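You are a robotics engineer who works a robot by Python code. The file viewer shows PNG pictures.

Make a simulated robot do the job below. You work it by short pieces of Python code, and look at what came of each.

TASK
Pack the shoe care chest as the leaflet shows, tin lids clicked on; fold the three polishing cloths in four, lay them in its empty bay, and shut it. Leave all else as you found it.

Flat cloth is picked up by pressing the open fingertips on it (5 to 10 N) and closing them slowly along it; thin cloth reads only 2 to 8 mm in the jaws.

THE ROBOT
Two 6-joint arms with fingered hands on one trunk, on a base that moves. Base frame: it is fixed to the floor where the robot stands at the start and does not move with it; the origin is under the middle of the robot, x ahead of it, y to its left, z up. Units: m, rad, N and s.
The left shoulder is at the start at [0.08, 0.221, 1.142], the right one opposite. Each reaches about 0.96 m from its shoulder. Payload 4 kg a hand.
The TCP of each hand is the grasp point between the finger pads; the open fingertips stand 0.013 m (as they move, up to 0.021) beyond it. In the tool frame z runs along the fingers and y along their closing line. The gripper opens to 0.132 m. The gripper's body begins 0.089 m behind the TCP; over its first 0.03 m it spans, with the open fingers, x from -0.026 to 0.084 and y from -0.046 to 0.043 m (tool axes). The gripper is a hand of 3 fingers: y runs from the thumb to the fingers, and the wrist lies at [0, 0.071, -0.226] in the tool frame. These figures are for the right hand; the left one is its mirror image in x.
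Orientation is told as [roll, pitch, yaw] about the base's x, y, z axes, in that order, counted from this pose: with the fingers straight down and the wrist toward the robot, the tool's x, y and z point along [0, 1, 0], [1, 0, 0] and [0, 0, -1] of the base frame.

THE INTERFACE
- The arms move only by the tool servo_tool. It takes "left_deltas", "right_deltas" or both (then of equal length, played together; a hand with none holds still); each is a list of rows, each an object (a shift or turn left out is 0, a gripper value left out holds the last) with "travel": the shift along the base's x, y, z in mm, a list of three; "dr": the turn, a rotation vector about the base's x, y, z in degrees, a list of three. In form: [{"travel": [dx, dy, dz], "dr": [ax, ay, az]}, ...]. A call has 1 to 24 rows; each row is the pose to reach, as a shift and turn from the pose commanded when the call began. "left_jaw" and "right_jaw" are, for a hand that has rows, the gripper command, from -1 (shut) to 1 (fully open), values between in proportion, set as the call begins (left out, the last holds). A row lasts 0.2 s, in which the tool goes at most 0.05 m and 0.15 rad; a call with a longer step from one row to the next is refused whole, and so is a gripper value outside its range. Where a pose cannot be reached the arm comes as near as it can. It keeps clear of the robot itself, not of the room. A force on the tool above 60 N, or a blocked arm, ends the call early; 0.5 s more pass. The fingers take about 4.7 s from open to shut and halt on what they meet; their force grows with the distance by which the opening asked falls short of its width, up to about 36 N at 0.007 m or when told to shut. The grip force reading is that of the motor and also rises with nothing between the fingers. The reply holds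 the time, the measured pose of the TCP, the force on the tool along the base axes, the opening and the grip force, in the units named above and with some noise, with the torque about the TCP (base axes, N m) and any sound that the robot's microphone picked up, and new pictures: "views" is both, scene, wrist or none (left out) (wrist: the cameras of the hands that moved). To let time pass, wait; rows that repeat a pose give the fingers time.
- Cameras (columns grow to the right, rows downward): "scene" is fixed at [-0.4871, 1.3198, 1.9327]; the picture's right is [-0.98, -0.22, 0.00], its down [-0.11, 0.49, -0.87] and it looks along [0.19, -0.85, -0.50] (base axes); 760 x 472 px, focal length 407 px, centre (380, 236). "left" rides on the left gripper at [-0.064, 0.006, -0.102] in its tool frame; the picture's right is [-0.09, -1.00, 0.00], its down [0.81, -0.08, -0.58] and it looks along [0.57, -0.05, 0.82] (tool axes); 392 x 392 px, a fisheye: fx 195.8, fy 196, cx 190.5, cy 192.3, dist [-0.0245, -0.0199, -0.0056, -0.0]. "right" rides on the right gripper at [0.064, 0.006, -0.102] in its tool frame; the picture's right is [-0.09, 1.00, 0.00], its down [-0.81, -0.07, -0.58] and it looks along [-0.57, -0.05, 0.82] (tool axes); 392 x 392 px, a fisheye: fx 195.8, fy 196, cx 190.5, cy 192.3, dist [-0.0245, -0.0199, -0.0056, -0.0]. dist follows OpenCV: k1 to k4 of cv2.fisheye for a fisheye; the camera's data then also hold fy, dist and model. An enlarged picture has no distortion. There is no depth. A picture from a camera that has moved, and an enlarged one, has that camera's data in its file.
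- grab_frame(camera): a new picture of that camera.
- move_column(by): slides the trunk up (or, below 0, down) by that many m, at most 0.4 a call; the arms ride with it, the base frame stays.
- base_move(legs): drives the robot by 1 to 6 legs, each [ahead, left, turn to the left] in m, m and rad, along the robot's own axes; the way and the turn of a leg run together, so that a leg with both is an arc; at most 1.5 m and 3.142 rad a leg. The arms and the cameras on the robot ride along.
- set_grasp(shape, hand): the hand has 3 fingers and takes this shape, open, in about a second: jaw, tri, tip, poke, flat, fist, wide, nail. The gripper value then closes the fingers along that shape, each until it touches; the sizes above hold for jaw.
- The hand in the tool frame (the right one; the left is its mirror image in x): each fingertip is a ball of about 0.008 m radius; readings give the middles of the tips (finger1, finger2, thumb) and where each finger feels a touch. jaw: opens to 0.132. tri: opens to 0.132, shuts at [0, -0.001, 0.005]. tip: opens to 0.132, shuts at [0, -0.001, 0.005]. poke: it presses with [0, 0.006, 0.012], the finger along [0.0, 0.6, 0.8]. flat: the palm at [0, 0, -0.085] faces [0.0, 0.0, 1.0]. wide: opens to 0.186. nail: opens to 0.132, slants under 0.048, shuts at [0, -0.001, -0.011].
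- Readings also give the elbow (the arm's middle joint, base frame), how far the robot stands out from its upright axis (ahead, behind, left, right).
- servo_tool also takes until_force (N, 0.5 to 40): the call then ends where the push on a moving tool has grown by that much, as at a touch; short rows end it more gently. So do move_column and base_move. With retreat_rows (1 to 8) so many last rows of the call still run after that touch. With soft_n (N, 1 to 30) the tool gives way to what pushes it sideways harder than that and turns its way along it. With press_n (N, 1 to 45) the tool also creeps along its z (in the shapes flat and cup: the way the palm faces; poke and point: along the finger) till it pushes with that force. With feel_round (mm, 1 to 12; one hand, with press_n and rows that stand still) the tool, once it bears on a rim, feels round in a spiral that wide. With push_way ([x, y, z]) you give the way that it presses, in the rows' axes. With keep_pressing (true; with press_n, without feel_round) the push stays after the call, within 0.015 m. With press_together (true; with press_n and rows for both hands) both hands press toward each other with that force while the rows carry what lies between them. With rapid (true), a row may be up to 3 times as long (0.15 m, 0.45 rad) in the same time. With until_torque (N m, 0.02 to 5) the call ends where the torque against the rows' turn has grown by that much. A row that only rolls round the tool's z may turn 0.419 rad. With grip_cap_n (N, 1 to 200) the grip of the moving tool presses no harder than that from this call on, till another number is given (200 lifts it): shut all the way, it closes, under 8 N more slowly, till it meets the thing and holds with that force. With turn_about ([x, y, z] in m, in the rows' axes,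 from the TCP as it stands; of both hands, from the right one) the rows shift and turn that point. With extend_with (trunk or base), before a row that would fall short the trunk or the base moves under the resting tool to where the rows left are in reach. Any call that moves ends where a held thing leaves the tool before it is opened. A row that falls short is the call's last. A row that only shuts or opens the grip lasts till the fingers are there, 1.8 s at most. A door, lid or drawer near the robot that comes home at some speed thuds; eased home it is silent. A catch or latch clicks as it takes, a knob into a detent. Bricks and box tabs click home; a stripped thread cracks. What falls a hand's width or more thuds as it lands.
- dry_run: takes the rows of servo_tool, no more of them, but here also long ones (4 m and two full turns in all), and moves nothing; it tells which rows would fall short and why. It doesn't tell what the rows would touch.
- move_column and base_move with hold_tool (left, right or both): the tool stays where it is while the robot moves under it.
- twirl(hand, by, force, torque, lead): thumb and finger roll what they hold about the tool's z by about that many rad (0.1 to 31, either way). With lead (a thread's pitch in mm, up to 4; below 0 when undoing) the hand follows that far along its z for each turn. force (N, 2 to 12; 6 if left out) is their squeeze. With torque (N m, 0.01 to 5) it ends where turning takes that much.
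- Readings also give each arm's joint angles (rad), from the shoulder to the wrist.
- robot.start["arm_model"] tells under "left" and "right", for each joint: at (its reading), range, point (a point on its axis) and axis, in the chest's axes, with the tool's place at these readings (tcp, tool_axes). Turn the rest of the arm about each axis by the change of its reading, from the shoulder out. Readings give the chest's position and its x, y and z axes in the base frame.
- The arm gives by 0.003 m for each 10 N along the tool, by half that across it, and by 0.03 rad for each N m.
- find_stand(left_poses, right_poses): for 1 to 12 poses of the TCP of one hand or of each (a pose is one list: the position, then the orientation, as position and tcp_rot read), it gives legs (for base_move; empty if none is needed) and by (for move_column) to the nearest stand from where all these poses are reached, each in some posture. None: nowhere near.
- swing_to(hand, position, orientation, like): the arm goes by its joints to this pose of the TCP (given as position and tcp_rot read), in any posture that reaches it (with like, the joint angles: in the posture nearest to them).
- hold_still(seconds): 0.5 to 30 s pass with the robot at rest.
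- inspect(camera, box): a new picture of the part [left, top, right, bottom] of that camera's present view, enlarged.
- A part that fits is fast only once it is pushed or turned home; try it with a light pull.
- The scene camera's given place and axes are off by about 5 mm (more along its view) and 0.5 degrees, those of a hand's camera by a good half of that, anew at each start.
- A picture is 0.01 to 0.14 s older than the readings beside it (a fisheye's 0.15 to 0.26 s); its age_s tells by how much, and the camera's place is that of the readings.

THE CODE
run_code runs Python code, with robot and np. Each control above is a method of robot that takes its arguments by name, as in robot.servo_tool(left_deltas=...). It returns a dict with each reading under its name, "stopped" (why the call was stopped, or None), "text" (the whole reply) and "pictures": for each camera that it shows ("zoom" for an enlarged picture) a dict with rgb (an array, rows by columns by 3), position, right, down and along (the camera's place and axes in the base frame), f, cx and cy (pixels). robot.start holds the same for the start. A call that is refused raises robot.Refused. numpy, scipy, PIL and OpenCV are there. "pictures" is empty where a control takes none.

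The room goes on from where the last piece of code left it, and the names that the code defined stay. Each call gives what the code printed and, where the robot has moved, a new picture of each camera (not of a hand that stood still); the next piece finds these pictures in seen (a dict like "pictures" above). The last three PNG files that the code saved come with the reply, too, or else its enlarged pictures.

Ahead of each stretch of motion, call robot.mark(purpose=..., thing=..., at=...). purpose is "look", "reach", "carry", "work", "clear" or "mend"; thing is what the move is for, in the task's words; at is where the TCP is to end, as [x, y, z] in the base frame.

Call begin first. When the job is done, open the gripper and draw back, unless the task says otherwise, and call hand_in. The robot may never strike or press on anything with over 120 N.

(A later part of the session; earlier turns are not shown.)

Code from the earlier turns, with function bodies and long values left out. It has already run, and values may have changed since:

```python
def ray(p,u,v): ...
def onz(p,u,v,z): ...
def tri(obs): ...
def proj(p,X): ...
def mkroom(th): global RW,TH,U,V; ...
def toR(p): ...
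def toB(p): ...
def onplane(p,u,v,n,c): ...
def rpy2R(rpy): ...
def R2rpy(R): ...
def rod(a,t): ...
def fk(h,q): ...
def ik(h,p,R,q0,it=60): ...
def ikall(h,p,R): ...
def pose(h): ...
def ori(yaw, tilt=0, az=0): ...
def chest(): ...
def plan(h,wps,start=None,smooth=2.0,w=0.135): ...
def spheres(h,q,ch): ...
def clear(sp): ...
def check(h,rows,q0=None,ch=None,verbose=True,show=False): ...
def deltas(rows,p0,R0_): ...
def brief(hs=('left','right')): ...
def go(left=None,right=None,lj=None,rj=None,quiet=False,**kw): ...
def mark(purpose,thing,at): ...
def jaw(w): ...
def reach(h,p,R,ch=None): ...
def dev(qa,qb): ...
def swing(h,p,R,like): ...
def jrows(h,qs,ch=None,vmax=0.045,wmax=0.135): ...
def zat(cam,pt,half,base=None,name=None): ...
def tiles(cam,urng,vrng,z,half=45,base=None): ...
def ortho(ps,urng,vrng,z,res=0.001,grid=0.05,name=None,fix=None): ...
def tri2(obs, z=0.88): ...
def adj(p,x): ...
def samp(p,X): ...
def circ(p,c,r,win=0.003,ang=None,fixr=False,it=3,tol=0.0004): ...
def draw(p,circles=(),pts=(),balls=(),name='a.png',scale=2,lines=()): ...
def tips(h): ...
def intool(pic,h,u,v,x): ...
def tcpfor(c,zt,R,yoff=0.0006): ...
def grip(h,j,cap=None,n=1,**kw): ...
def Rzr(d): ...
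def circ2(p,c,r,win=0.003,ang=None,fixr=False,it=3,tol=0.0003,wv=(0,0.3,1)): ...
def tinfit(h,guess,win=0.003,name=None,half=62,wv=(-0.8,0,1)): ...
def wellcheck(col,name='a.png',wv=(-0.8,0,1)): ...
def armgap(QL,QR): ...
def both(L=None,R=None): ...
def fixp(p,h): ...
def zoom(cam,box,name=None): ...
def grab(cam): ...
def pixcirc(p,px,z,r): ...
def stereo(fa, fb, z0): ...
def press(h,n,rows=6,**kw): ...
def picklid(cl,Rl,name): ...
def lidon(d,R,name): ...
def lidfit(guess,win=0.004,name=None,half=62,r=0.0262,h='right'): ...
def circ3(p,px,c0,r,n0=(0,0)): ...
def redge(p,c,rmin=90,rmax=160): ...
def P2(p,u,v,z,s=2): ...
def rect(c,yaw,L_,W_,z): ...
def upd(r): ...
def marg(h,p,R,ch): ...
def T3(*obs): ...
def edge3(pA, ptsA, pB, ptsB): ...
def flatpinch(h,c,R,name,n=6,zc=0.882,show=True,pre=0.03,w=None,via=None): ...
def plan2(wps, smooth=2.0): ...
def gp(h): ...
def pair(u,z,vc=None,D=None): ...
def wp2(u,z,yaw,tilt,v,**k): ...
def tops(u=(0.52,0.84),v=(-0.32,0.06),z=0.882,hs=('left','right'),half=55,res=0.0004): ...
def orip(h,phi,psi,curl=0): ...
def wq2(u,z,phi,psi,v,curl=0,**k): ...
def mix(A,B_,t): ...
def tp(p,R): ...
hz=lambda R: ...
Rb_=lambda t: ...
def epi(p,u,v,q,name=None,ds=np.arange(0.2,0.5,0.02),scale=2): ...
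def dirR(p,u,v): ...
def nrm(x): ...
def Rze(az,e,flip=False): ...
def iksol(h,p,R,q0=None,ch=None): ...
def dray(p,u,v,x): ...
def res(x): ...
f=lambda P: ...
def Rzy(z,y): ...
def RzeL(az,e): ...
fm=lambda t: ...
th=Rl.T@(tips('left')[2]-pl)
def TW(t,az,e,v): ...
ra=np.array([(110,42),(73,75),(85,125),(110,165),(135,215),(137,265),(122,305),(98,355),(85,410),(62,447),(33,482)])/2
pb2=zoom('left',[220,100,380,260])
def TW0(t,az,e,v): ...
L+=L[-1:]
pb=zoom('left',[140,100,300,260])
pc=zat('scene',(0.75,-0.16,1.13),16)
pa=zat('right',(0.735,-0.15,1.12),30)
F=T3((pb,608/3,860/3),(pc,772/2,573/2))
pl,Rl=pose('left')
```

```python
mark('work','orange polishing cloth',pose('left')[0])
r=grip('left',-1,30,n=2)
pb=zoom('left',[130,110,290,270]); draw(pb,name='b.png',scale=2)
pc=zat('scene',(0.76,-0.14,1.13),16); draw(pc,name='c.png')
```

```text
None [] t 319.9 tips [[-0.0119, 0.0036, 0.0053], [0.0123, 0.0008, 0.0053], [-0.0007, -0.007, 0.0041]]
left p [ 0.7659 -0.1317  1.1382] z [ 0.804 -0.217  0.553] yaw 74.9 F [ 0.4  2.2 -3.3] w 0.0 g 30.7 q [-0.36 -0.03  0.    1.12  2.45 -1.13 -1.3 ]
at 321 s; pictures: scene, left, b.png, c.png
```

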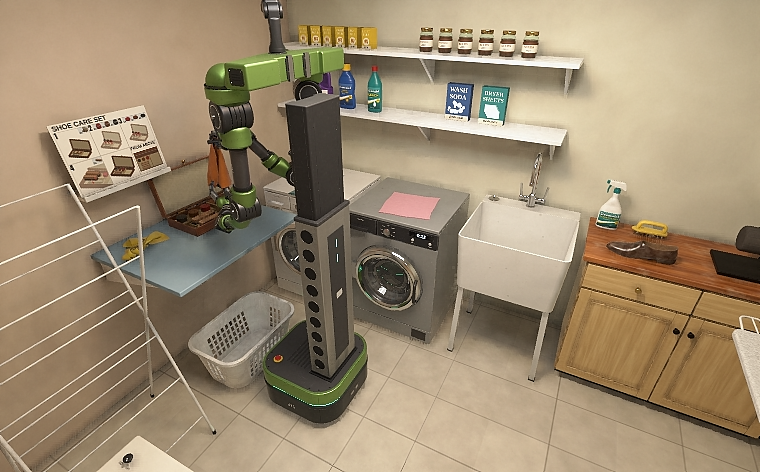

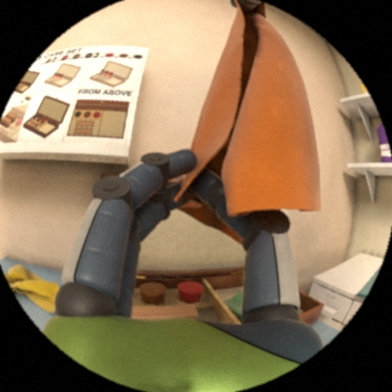

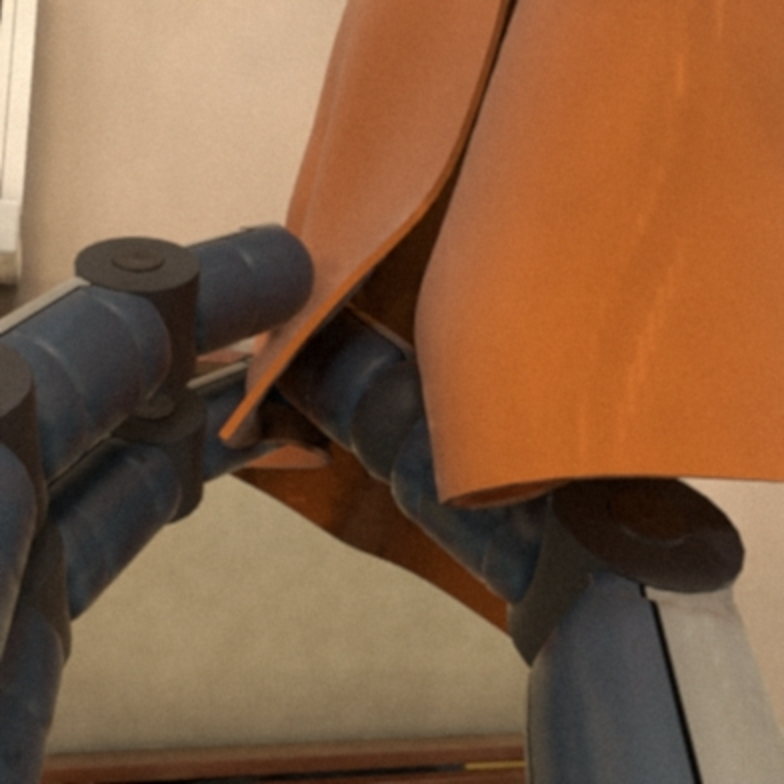

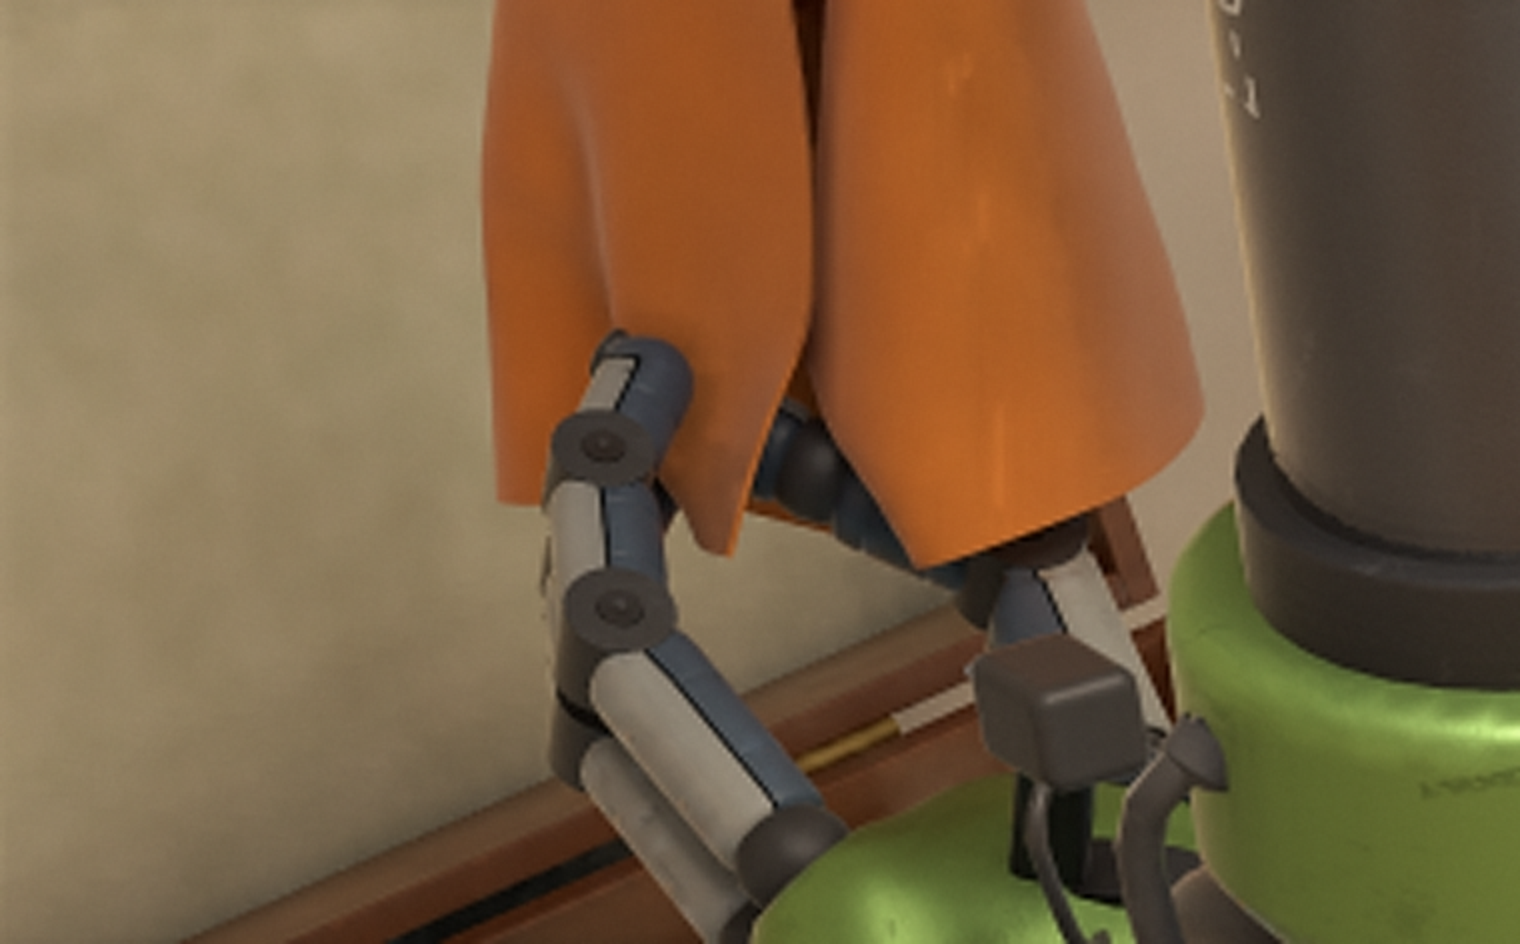

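```python
VC=-0.13;Dg=0.222
pl,Rl=pose('left');pr,Rr=pose('right')
gl=pl+0.005*Rl[:,2];gr=pr+0.005*Rr[:,2];m0=(gl+gr)/2;d0=gl-gr;print(np.linalg.norm(d0))
def swingup(end,n=4,shrink=0.008,rexp=1.0):
    pl,Rl=pose('left');pr,Rr=pose('right');gl=pl+0.005*Rl[:,2];gr=pr+0.005*Rr[:,2];m0=(gl+gr)/2;d0=gl-gr
    a,A,b,B_,v=end;g1=a+0.005*A[:,2];g2=b+0.005*B_[:,2];m1=(g1+g2)/2;d1=g1-g2
    ax=np.cross(d0,d1);ang=np.arctan2(np.linalg.norm(ax),d0@d1);W=[]
    for t in np.linspace(0,1,n+1)[1:]:
        d=rod(nrm(ax),ang*t)@nrm(d0)*(np.linalg.norm(d0)*(1-t)+np.linalg.norm(d1)*t-shrink*np.sin(np.pi*t));m=m0+(m1-m0)*t
        Al=mix(Rl,A,t**rexp);Br=mix(Rr,B_,t)
        W.append((m+d/2-0.005*Al[:,2],Al,m-d/2-0.005*Br[:,2],Br,v))
    return W
L,Rw=plan2(swingup(wq2(0.765,1.18,63,33,0.03),rexp=1.15))
print([round(float(np.linalg.norm(a[0]+0.005*a[1][:,2]-b[0]-0.005*b[1][:,2])),3) for a,b in zip(L,Rw)])
both(L,Rw)
```

```text
0.22101847632432456
[0.219, 0.216, 0.214, 0.213, 0.211, 0.212, 0.212, 0.212, 0.213, 0.215, 0.215, 0.217, 0.221, 0.222]
left rows 14 ikerr 0.0000 margin 0.27 (5, 13) dq 0.23 qend [ 0.03 -0.11  0.    2.17  0.45 -1.74 -0.35] [('wrist-table', 0.071, 0), ('hand-table', 0.116, 0), ('fore-table', 0.118, 0)]
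right rows 14 ikerr 0.0000 margin 0.09 (5, 0) dq 0.13 qend [ 0.07 -0.11  0.    2.16  0.46 -1.75 -0.38] [('hand-chest', 0.291, 13), ('hand-table', 0.304, 13), ('upper-table', 0.308, 0)]
arm gap 0.160 ('fing', 'fing', 1)
at 321 s; pictures: none, as the robot has not moved
```

```python
mark('work','spread the orange polishing cloth',L[-1][0])
r=go(L+L[-1:],Rw+Rw[-1:])
```

```text
["left joints allow a turn about the tool's z of: [2.443, -3.665]", "right joints allow a turn about the tool's z of: [3.491, -2.269]"]
left p [ 0.7613 -0.0173  1.1817] z [ 0.747 -0.547 -0.376] yaw 0.2 F [ 0.8 -0.6 -1.1] w 0.0 g 30.4 q [ 0.04 -0.12  0.    2.17  0.45 -1.74 -0.36]
right p [ 0.7613 -0.2435  1.182 ] z [ 0.747  0.546 -0.378] yaw -0.8 F [-5.3  0.1 -0.2] w 0.0 g 29.7 q [ 0.06 -0.11  0.    2.17  0.46 -1.75 -0.37]
at 324 s; pictures: scene, right, left
```

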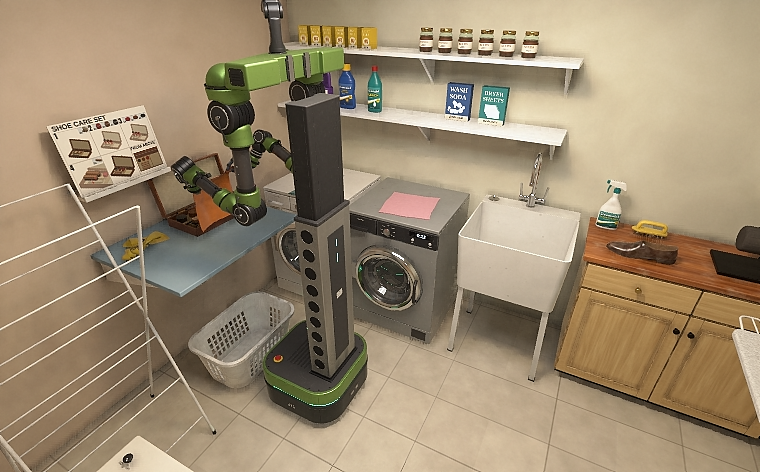

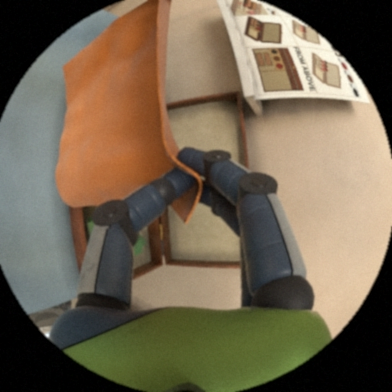

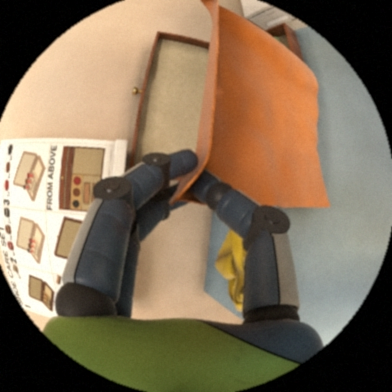

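```python
pc=zat('scene',(0.78,-0.13,1.07),34); draw(pc,name='c.png')
pb=grab('left');pa=grab('right');draw(pb,name='b.png');draw(pa,name='a.png')
```

```text
at 327 s; pictures: c.png, b.png, a.png
```

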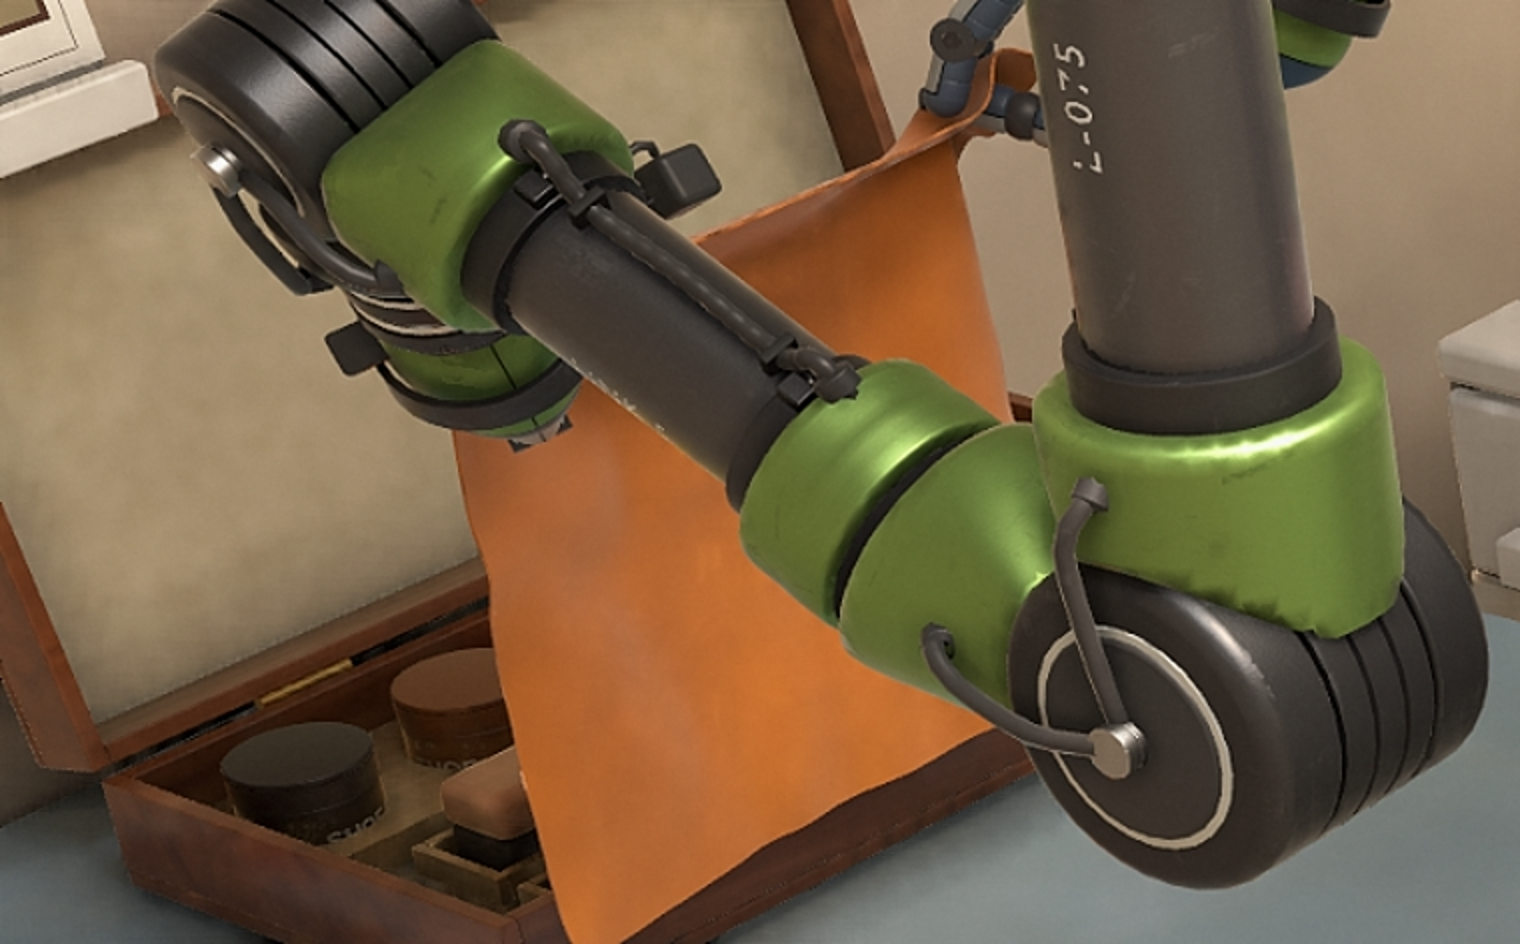

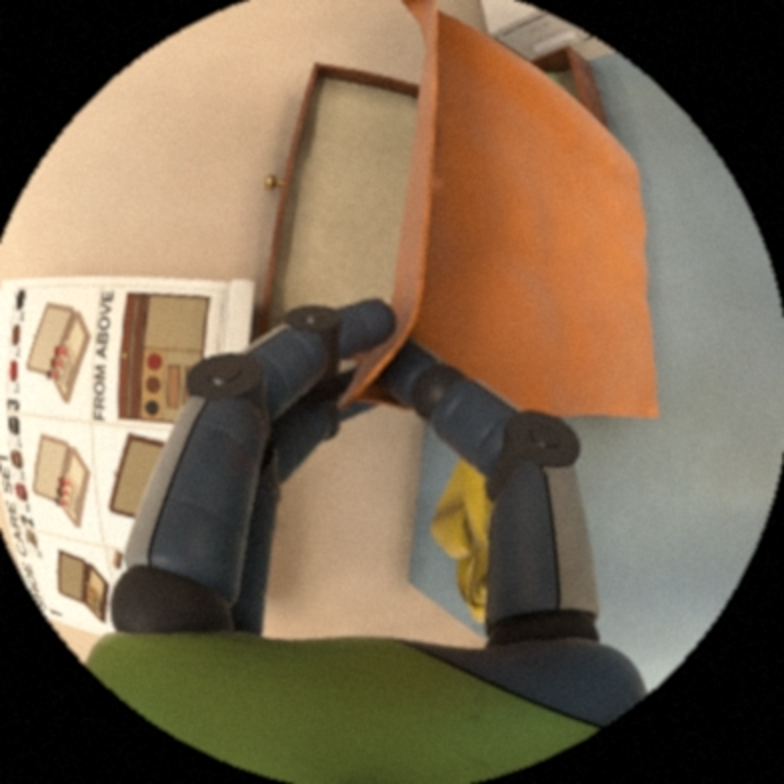

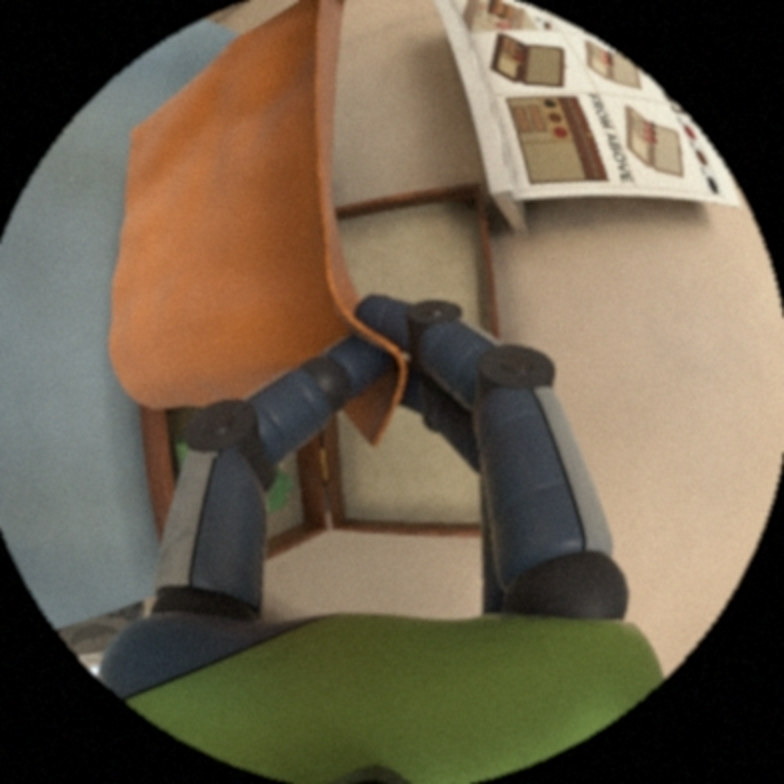

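```python
pa=zoom('right',[30,50,190,230]);pb=zoom('left',[230,50,390,230]);draw(pa,name='a.png');draw(pb,name='b.png')
pc=zat('scene',(0.78,-0.13,0.95),22); draw(pc,name='c.png')
```

```text
at 328 s; pictures: a.png, b.png, c.png
```

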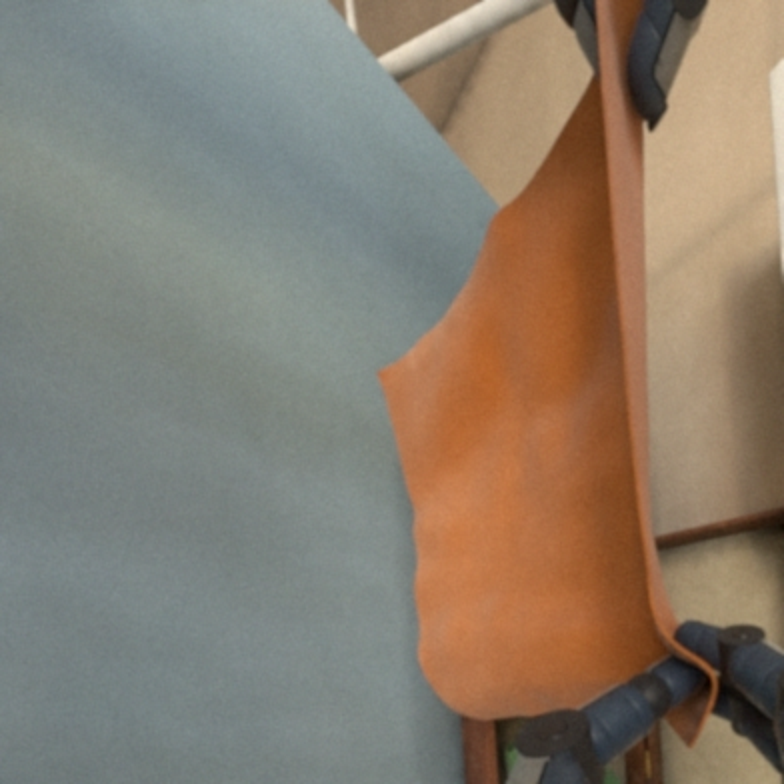

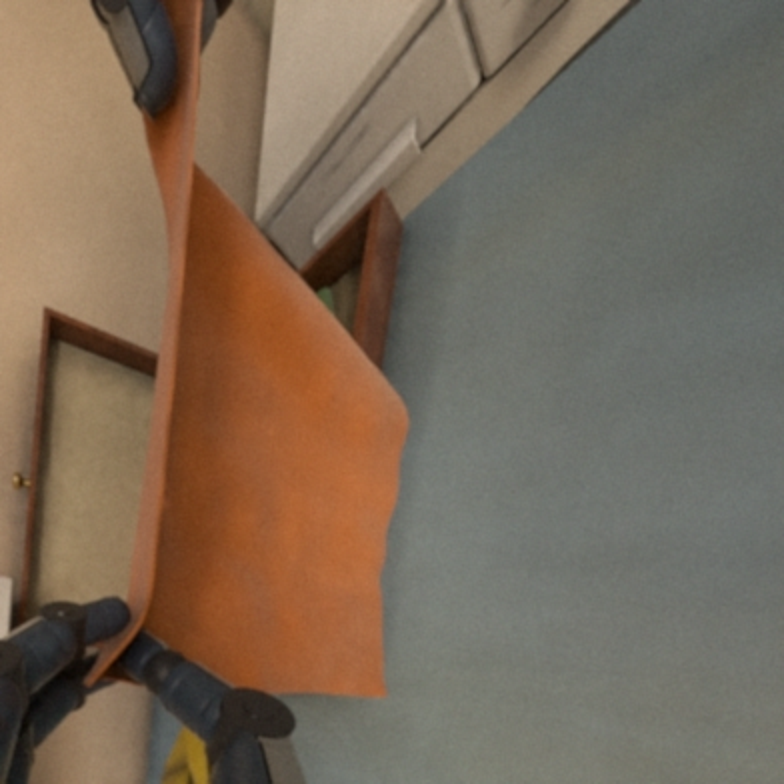

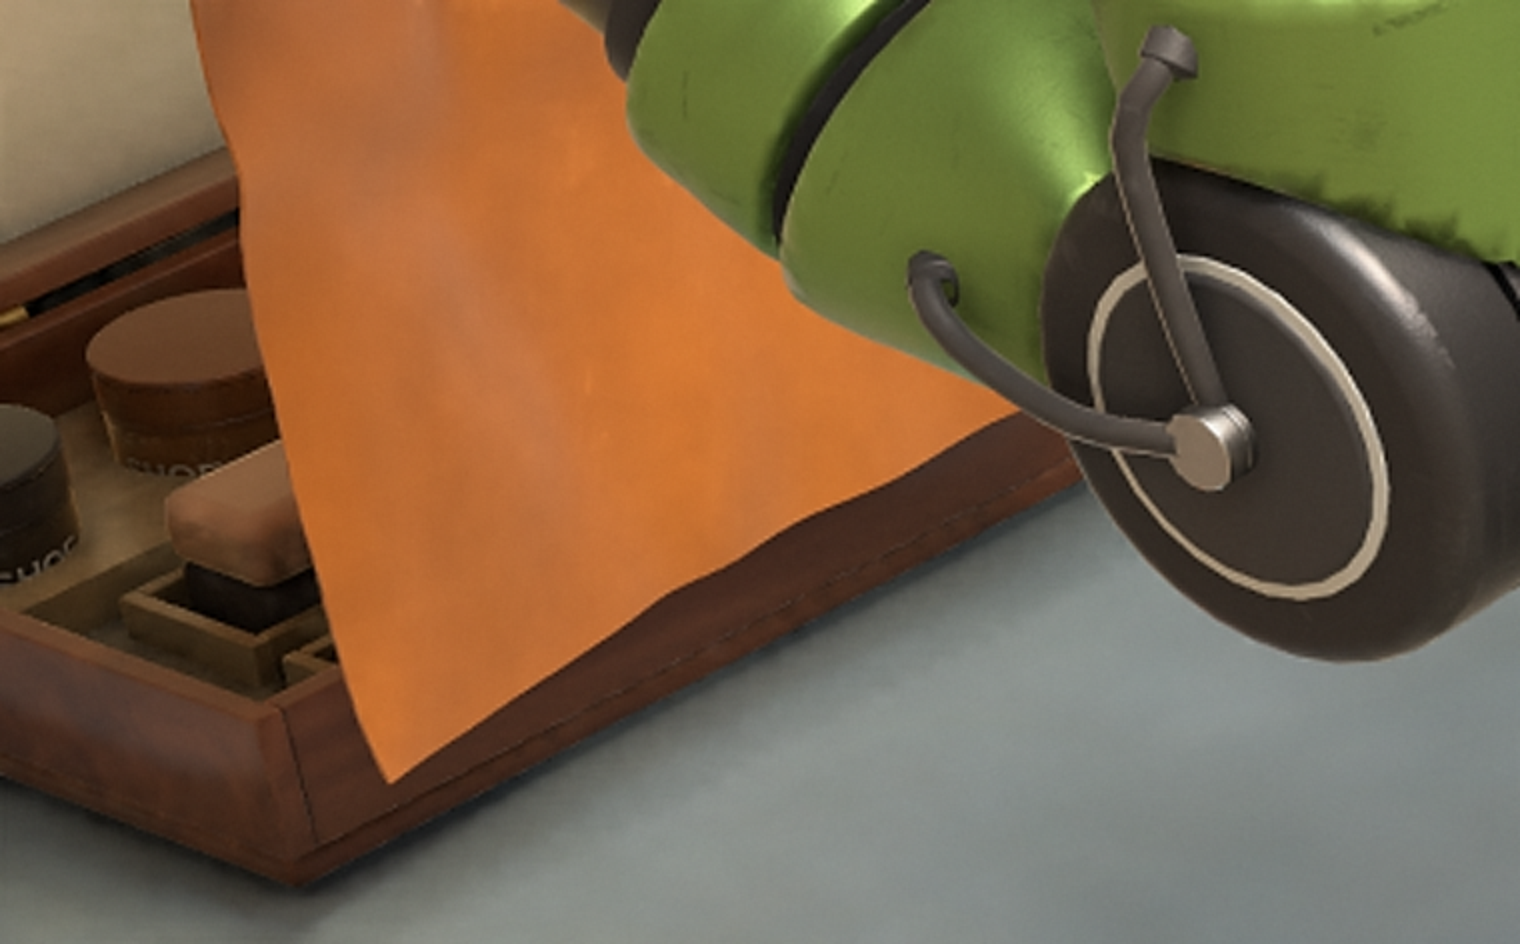

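```python
print(T3((pa,378/2,373/2),(pb,387/2,697/2),(pc,390/2,783/2)))
hemA=np.array([(378,373),(395,430),(414,505),(417,545),(414,590),(420,630),(419,662),(432,692),(455,712),(485,721),(520,716)])/2
print(edge3(pc,np.array([(450,742),(560,668),(670,595),(800,520),(900,475),(1010,413)])/2,pa,hemA).round(3))
print(edge3(pb,np.array([(385,640),(380,580),(387,540),(398,495),(402,450),(409,420),(400,395),(380,372)])/2,pa,hemA).round(3))
print(edge3(pc,np.array([(355,715),(330,620),(285,450),(250,300),(240,180),(195,20)])/2,pa,np.array([(378,373),(410,350),(440,320),(470,275),(490,225),(520,195),(560,135),(595,75)])/2).round(3))
```

```text
(array([0.7608, 0.0021, 0.9371]), [0.0018, 0.0023, 0.0012])
[[ 0.764 -0.017  0.936  0.   ]
 [ 0.769 -0.054  0.936  0.   ]
 [ 0.773 -0.092  0.937  0.   ]
 [ 0.769 -0.13   0.939  0.   ]
 [ 0.766 -0.158  0.94   0.   ]
 [ 0.765 -0.194  0.94   0.   ]]
[[ 0.765 -0.044  0.942  0.   ]
 [ 0.77  -0.091  0.945  0.001]
 [ 0.756 -0.109  0.98   0.   ]
 [ 0.735 -0.115  1.029  0.   ]
 [ 0.729 -0.129  1.046  0.   ]
 [ 0.72  -0.131  1.065  0.   ]
 [ 0.773 -0.237  0.939  0.   ]
 [ 0.781 -0.252  0.955  0.   ]]
[[0.764 0.005 0.954 0.   ]
 [0.766 0.004 0.978 0.   ]
 [0.768 0.003 1.02  0.   ]
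 [0.767 0.003 1.058 0.   ]
 [0.763 0.001 1.088 0.   ]
 [0.764 0.001 1.126 0.   ]]
at 328 s; pictures: none, as the robot has not moved
```

```python
Dg=0.224
L,Rw=plan2([wq2(0.792,1.128,62,33,0.018),wq2(0.735,1.075,58,33,0.02),wq2(0.635,1.0,52,32,0.022),wq2(0.572,0.968,46,30,0.02)])
both(L,Rw)
assert check('right',Rw,verbose=False)[1]<1e-3 and check('left',L,verbose=False)[1]<1e-3
mark('work','lay the orange polishing cloth flat',L[-1][0])
r=go(L+L[-1:],Rw+Rw[-1:])
```

```text
left rows 19 ikerr 0.0000 margin 0.28 (5, 0) dq 0.06 qend [ 0.01 -0.55  0.    1.98  0.4  -1.42 -0.43] [('hand-table', 0.125, 18), ('wrist-rack2', 0.195, 10), ('wrist-rack3', 0.211, 9)]
right rows 19 ikerr 0.0000 margin 0.27 (5, 0) dq 0.06 qend [ 0.07 -0.55  0.    1.98  0.4  -1.44 -0.48] [('hand-table', 0.125, 18), ('wrist-table', 0.221, 18), ('hand-chest', 0.224, 7)]
arm gap 0.176 ('hand', 'hand', 18)
["left joints allow a turn about the tool's z of: [2.443, -1.047]", "right joints allow a turn about the tool's z of: [0.873, -2.443]"]
left p [ 0.5683 -0.015   0.971 ] z [ 0.621 -0.502 -0.602] yaw -0.3 F [ 0.5 -1.2 -0.4] w 0.0 g 29.9 q [ 0.02 -0.56  0.    1.99  0.4  -1.42 -0.44]
right p [ 0.5693 -0.2449  0.971 ] z [ 0.623  0.499 -0.603] yaw 0.4 F [-4.4  0.4 -0.6] w 0.0 g 30.1 q [ 0.06 -0.55  0.    1.99  0.39 -1.44 -0.48]
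at 333 s; pictures: scene, right, left
```

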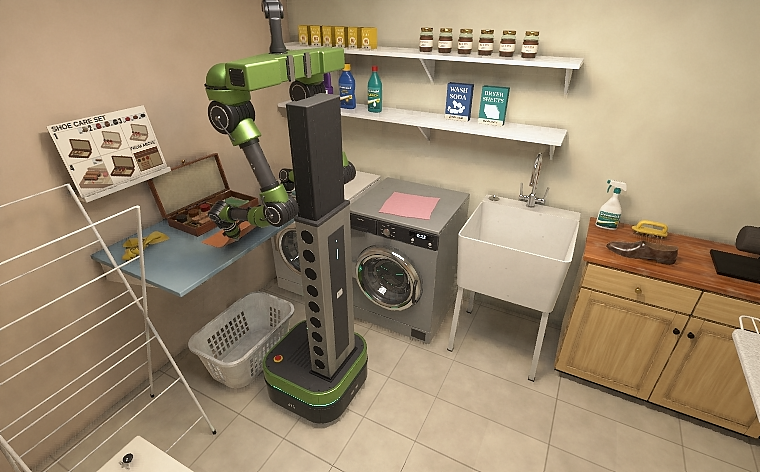

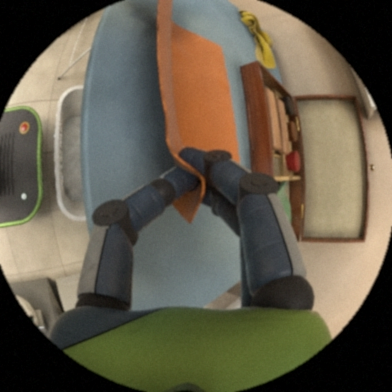

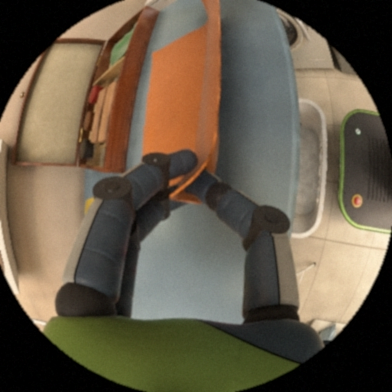

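```python
o=tops()
pc=zat('scene',(0.68,-0.1,0.9),22); draw(pc,name='c.png')
```

```text
at 333 s; pictures: a.png, b.png, c.png
```

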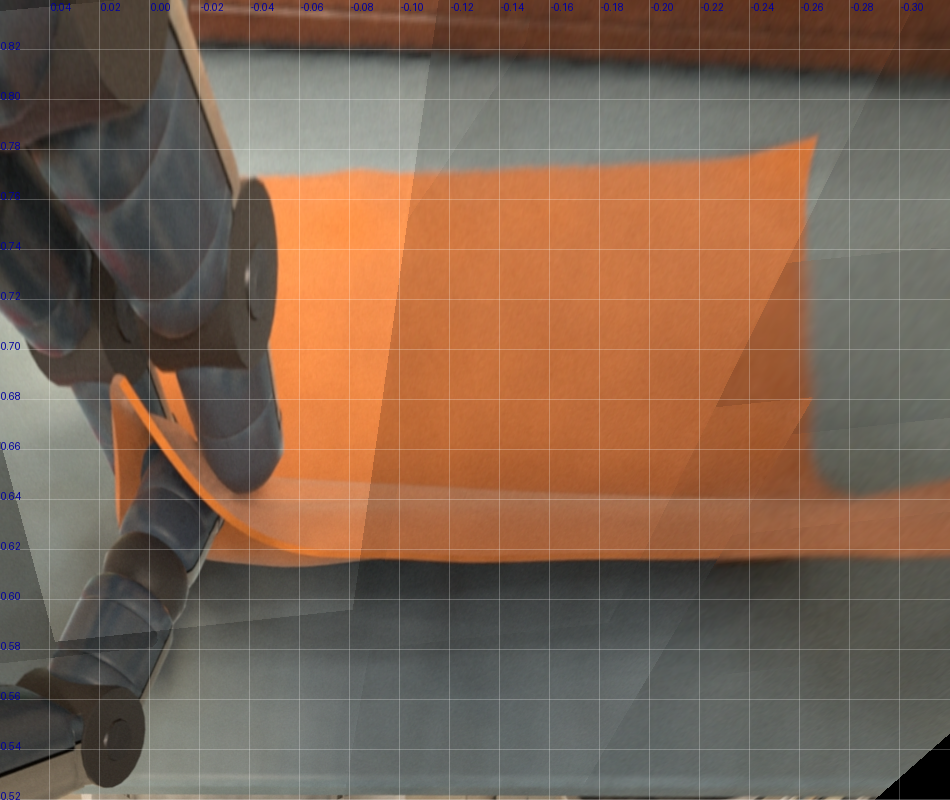

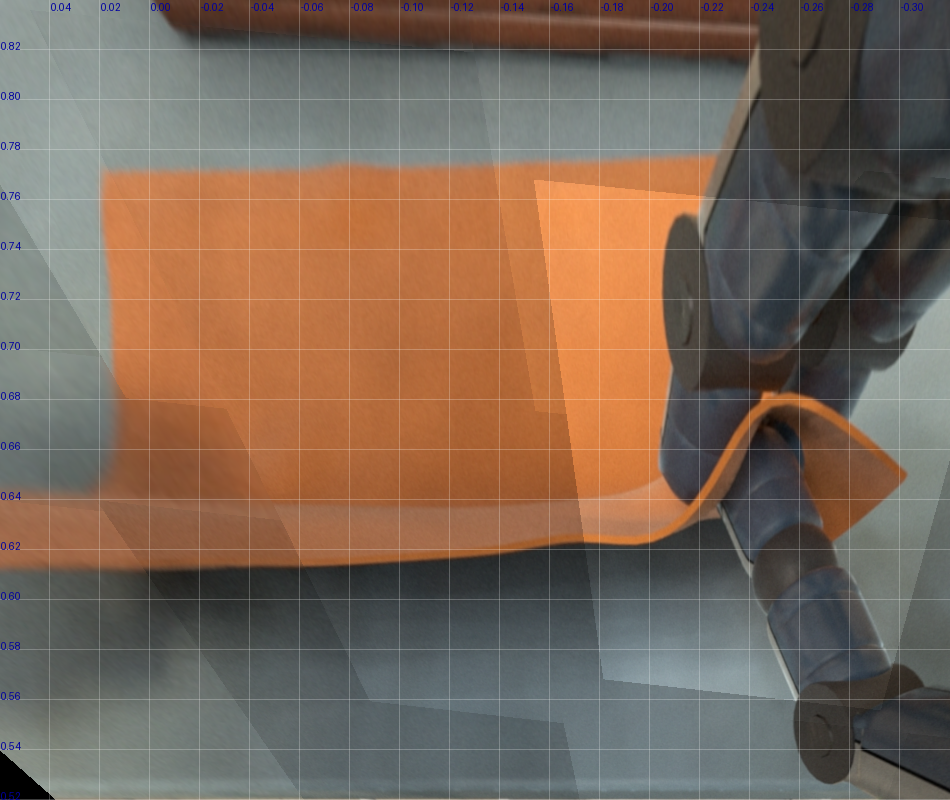

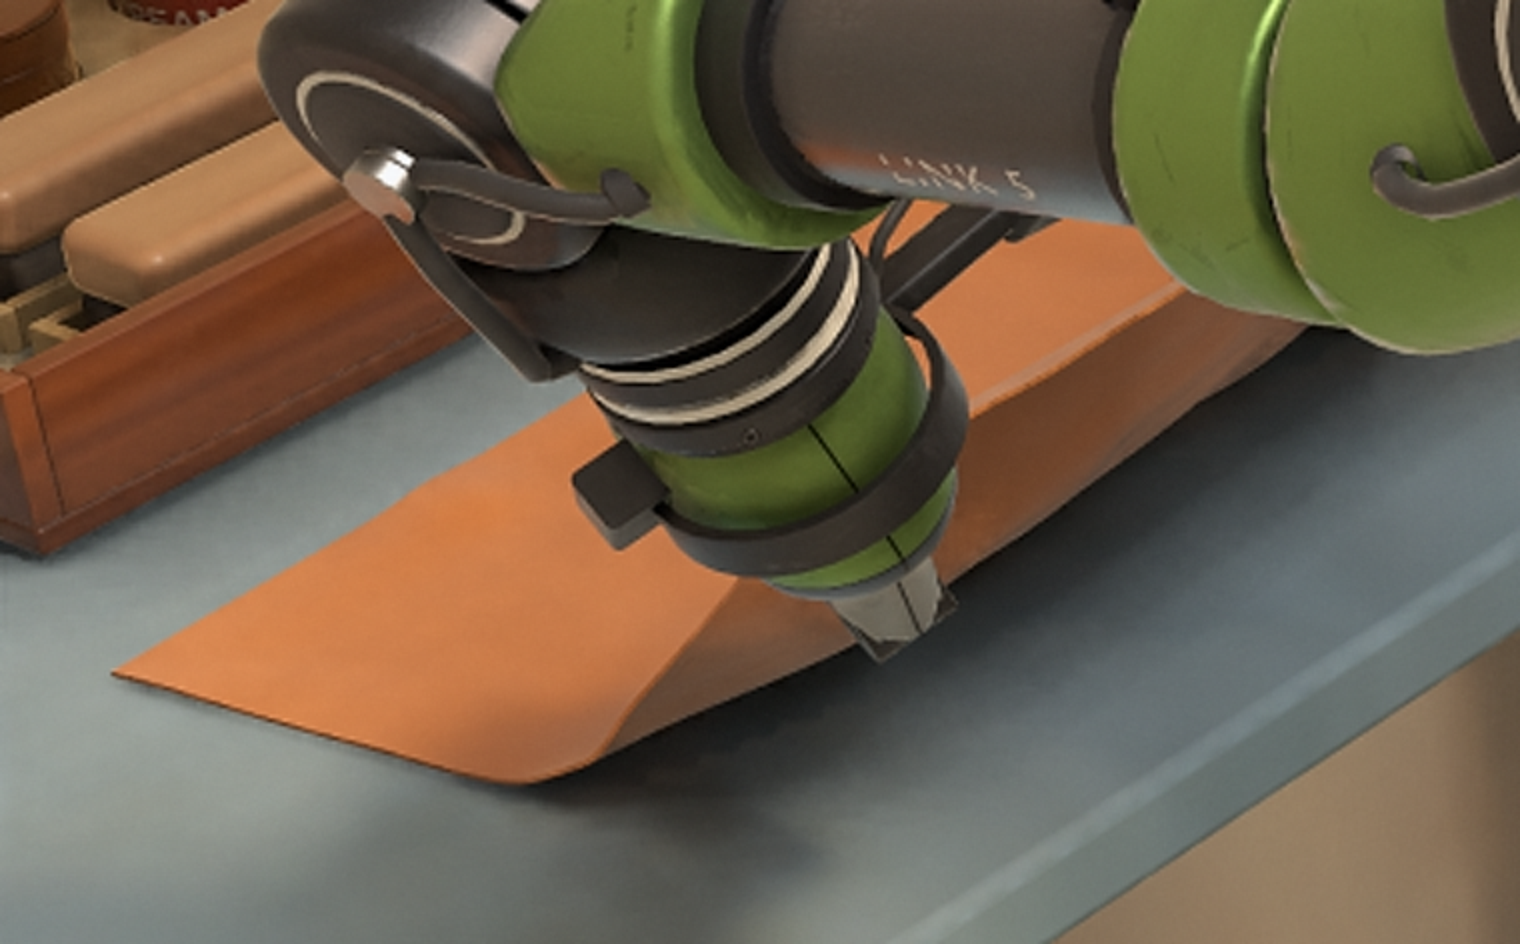

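```python
def foldplan(tl,tr,Al,Br,zt=0.899):
    pl,Rl=pose('left');pr,Rr=pose('right');gl=pl+0.005*Rl[:,2];gr=pr+0.005*Rr[:,2];W=[]
    for s,z,t,v in ((0.35,0.974,0.3,0.022),(0.75,0.945,0.75,0.02),(0.96,0.915,1,0.016),(1,zt-0.005,1,0.009)):
        A=mix(Rl,Al,t);B_=mix(Rr,Br,t)
        a=np.r_[gl[:2]+(np.array(tl)-gl[:2])*s,z];b=np.r_[gr[:2]+(np.array(tr)-gr[:2])*s,z]
        W.append((a-0.005*A[:,2],A,b-0.005*B_[:,2],B_,v))
    return plan2(W,smooth=1.6)
for yl,t in ((42,12),(48,10),(56,10)):
    L,Rw=foldplan((0.740,-0.008),(0.754,-0.230),ori(yl,t,-34),ori(-yl+4,t+2,38))
    both(L,Rw)
```

```text
left rows 15 ikerr 0.0000 margin 0.19 (5, 8) dq 0.14 qend [-0.06  0.22  0.    1.17  0.58 -1.73  0.72] [('hand-chest', 0.078, 14), ('hand-table', 0.096, 14), ('wrist-chest', 0.168, 14)]
right rows 15 ikerr 0.0000 margin 0.19 (5, 8) dq 0.15 qend [-0.08  0.26  0.    1.09  0.58 -1.72  0.64] [('hand-chest', 0.075, 14), ('hand-table', 0.095, 14), ('wrist-chest', 0.136, 14)]
arm gap 0.111 ('hand', 'hand', 8)
left rows 15 ikerr 0.0000 margin 0.20 (5, 8) dq 0.16 qend [-0.06  0.22  0.    1.16  0.62 -1.7   0.82] [('hand-chest', 0.073, 14), ('hand-table', 0.097, 14), ('wrist-chest', 0.167, 14)]
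right rows 15 ikerr 0.0000 margin 0.20 (5, 8) dq 0.17 qend [-0.08  0.27  0.    1.09  0.61 -1.69  0.74] [('hand-chest', 0.071, 14), ('hand-table', 0.096, 14), ('wrist-chest', 0.135, 14)]
arm gap 0.112 ('hand', 'hand', 8)
left rows 15 ikerr 0.0000 margin 0.25 (5, 7) dq 0.17 qend [-0.05  0.2   0.    1.18  0.67 -1.64  0.93] [('hand-chest', 0.071, 14), ('hand-table', 0.097, 14), ('wrist-chest', 0.17, 14)]
right rows 15 ikerr 0.0000 margin 0.24 (5, 7) dq 0.17 qend [-0.07  0.25  0.    1.11  0.67 -1.64  0.85] [('hand-chest', 0.069, 14), ('hand-table', 0.096, 14), ('wrist-chest', 0.134, 14)]
arm gap 0.117 ('hand', 'hand', 7)
at 333 s; pictures: none, as the robot has not moved
```

```python
L,Rw=foldplan((0.740,-0.008),(0.754,-0.230),ori(45,11,-34),ori(-42,13,38),zt=0.900)
both(L,Rw)
mark('work','fold the orange polishing cloth',L[-1][0])
r=go(L+L[-1:],Rw+Rw[-1:])
o=tops(u=(0.60,0.84))
pc=zat('scene',(0.70,-0.1,0.9),22); draw(pc,name='c.png')
```

```text
left rows 15 ikerr 0.0000 margin 0.19 (5, 8) dq 0.15 qend [-0.06  0.22  0.    1.17  0.6  -1.72  0.77] [('hand-chest', 0.076, 14), ('hand-table', 0.098, 14), ('wrist-chest', 0.169, 14)]
right rows 15 ikerr 0.0000 margin 0.20 (5, 8) dq 0.15 qend [-0.08  0.26  0.    1.1   0.61 -1.7   0.71] [('hand-chest', 0.074, 14), ('hand-table', 0.097, 14), ('wrist-chest', 0.136, 14)]
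arm gap 0.112 ('hand', 'hand', 8)
["left joints allow a turn about the tool's z of: [4.014, -2.094]", "right joints allow a turn about the tool's z of: [2.094, -4.014]"]
left p [ 0.7403 -0.0076  0.9   ] z [ 0.16  -0.11  -0.981] yaw 45.2 F [-0.1  1.1  0.4] w 0.0 g 30.2 q [-0.06  0.2   0.    1.19  0.6  -1.73  0.77]
right p [ 0.7525 -0.2303  0.8999] z [ 0.18   0.141 -0.974] yaw -42.2 F [-1.3 -0.1 -0.8] w 0.0 g 30.5 q [-0.08  0.24  0.    1.14  0.61 -1.71  0.71]
at 337 s; pictures: scene, right, left, a.png, b.png, c.png
```

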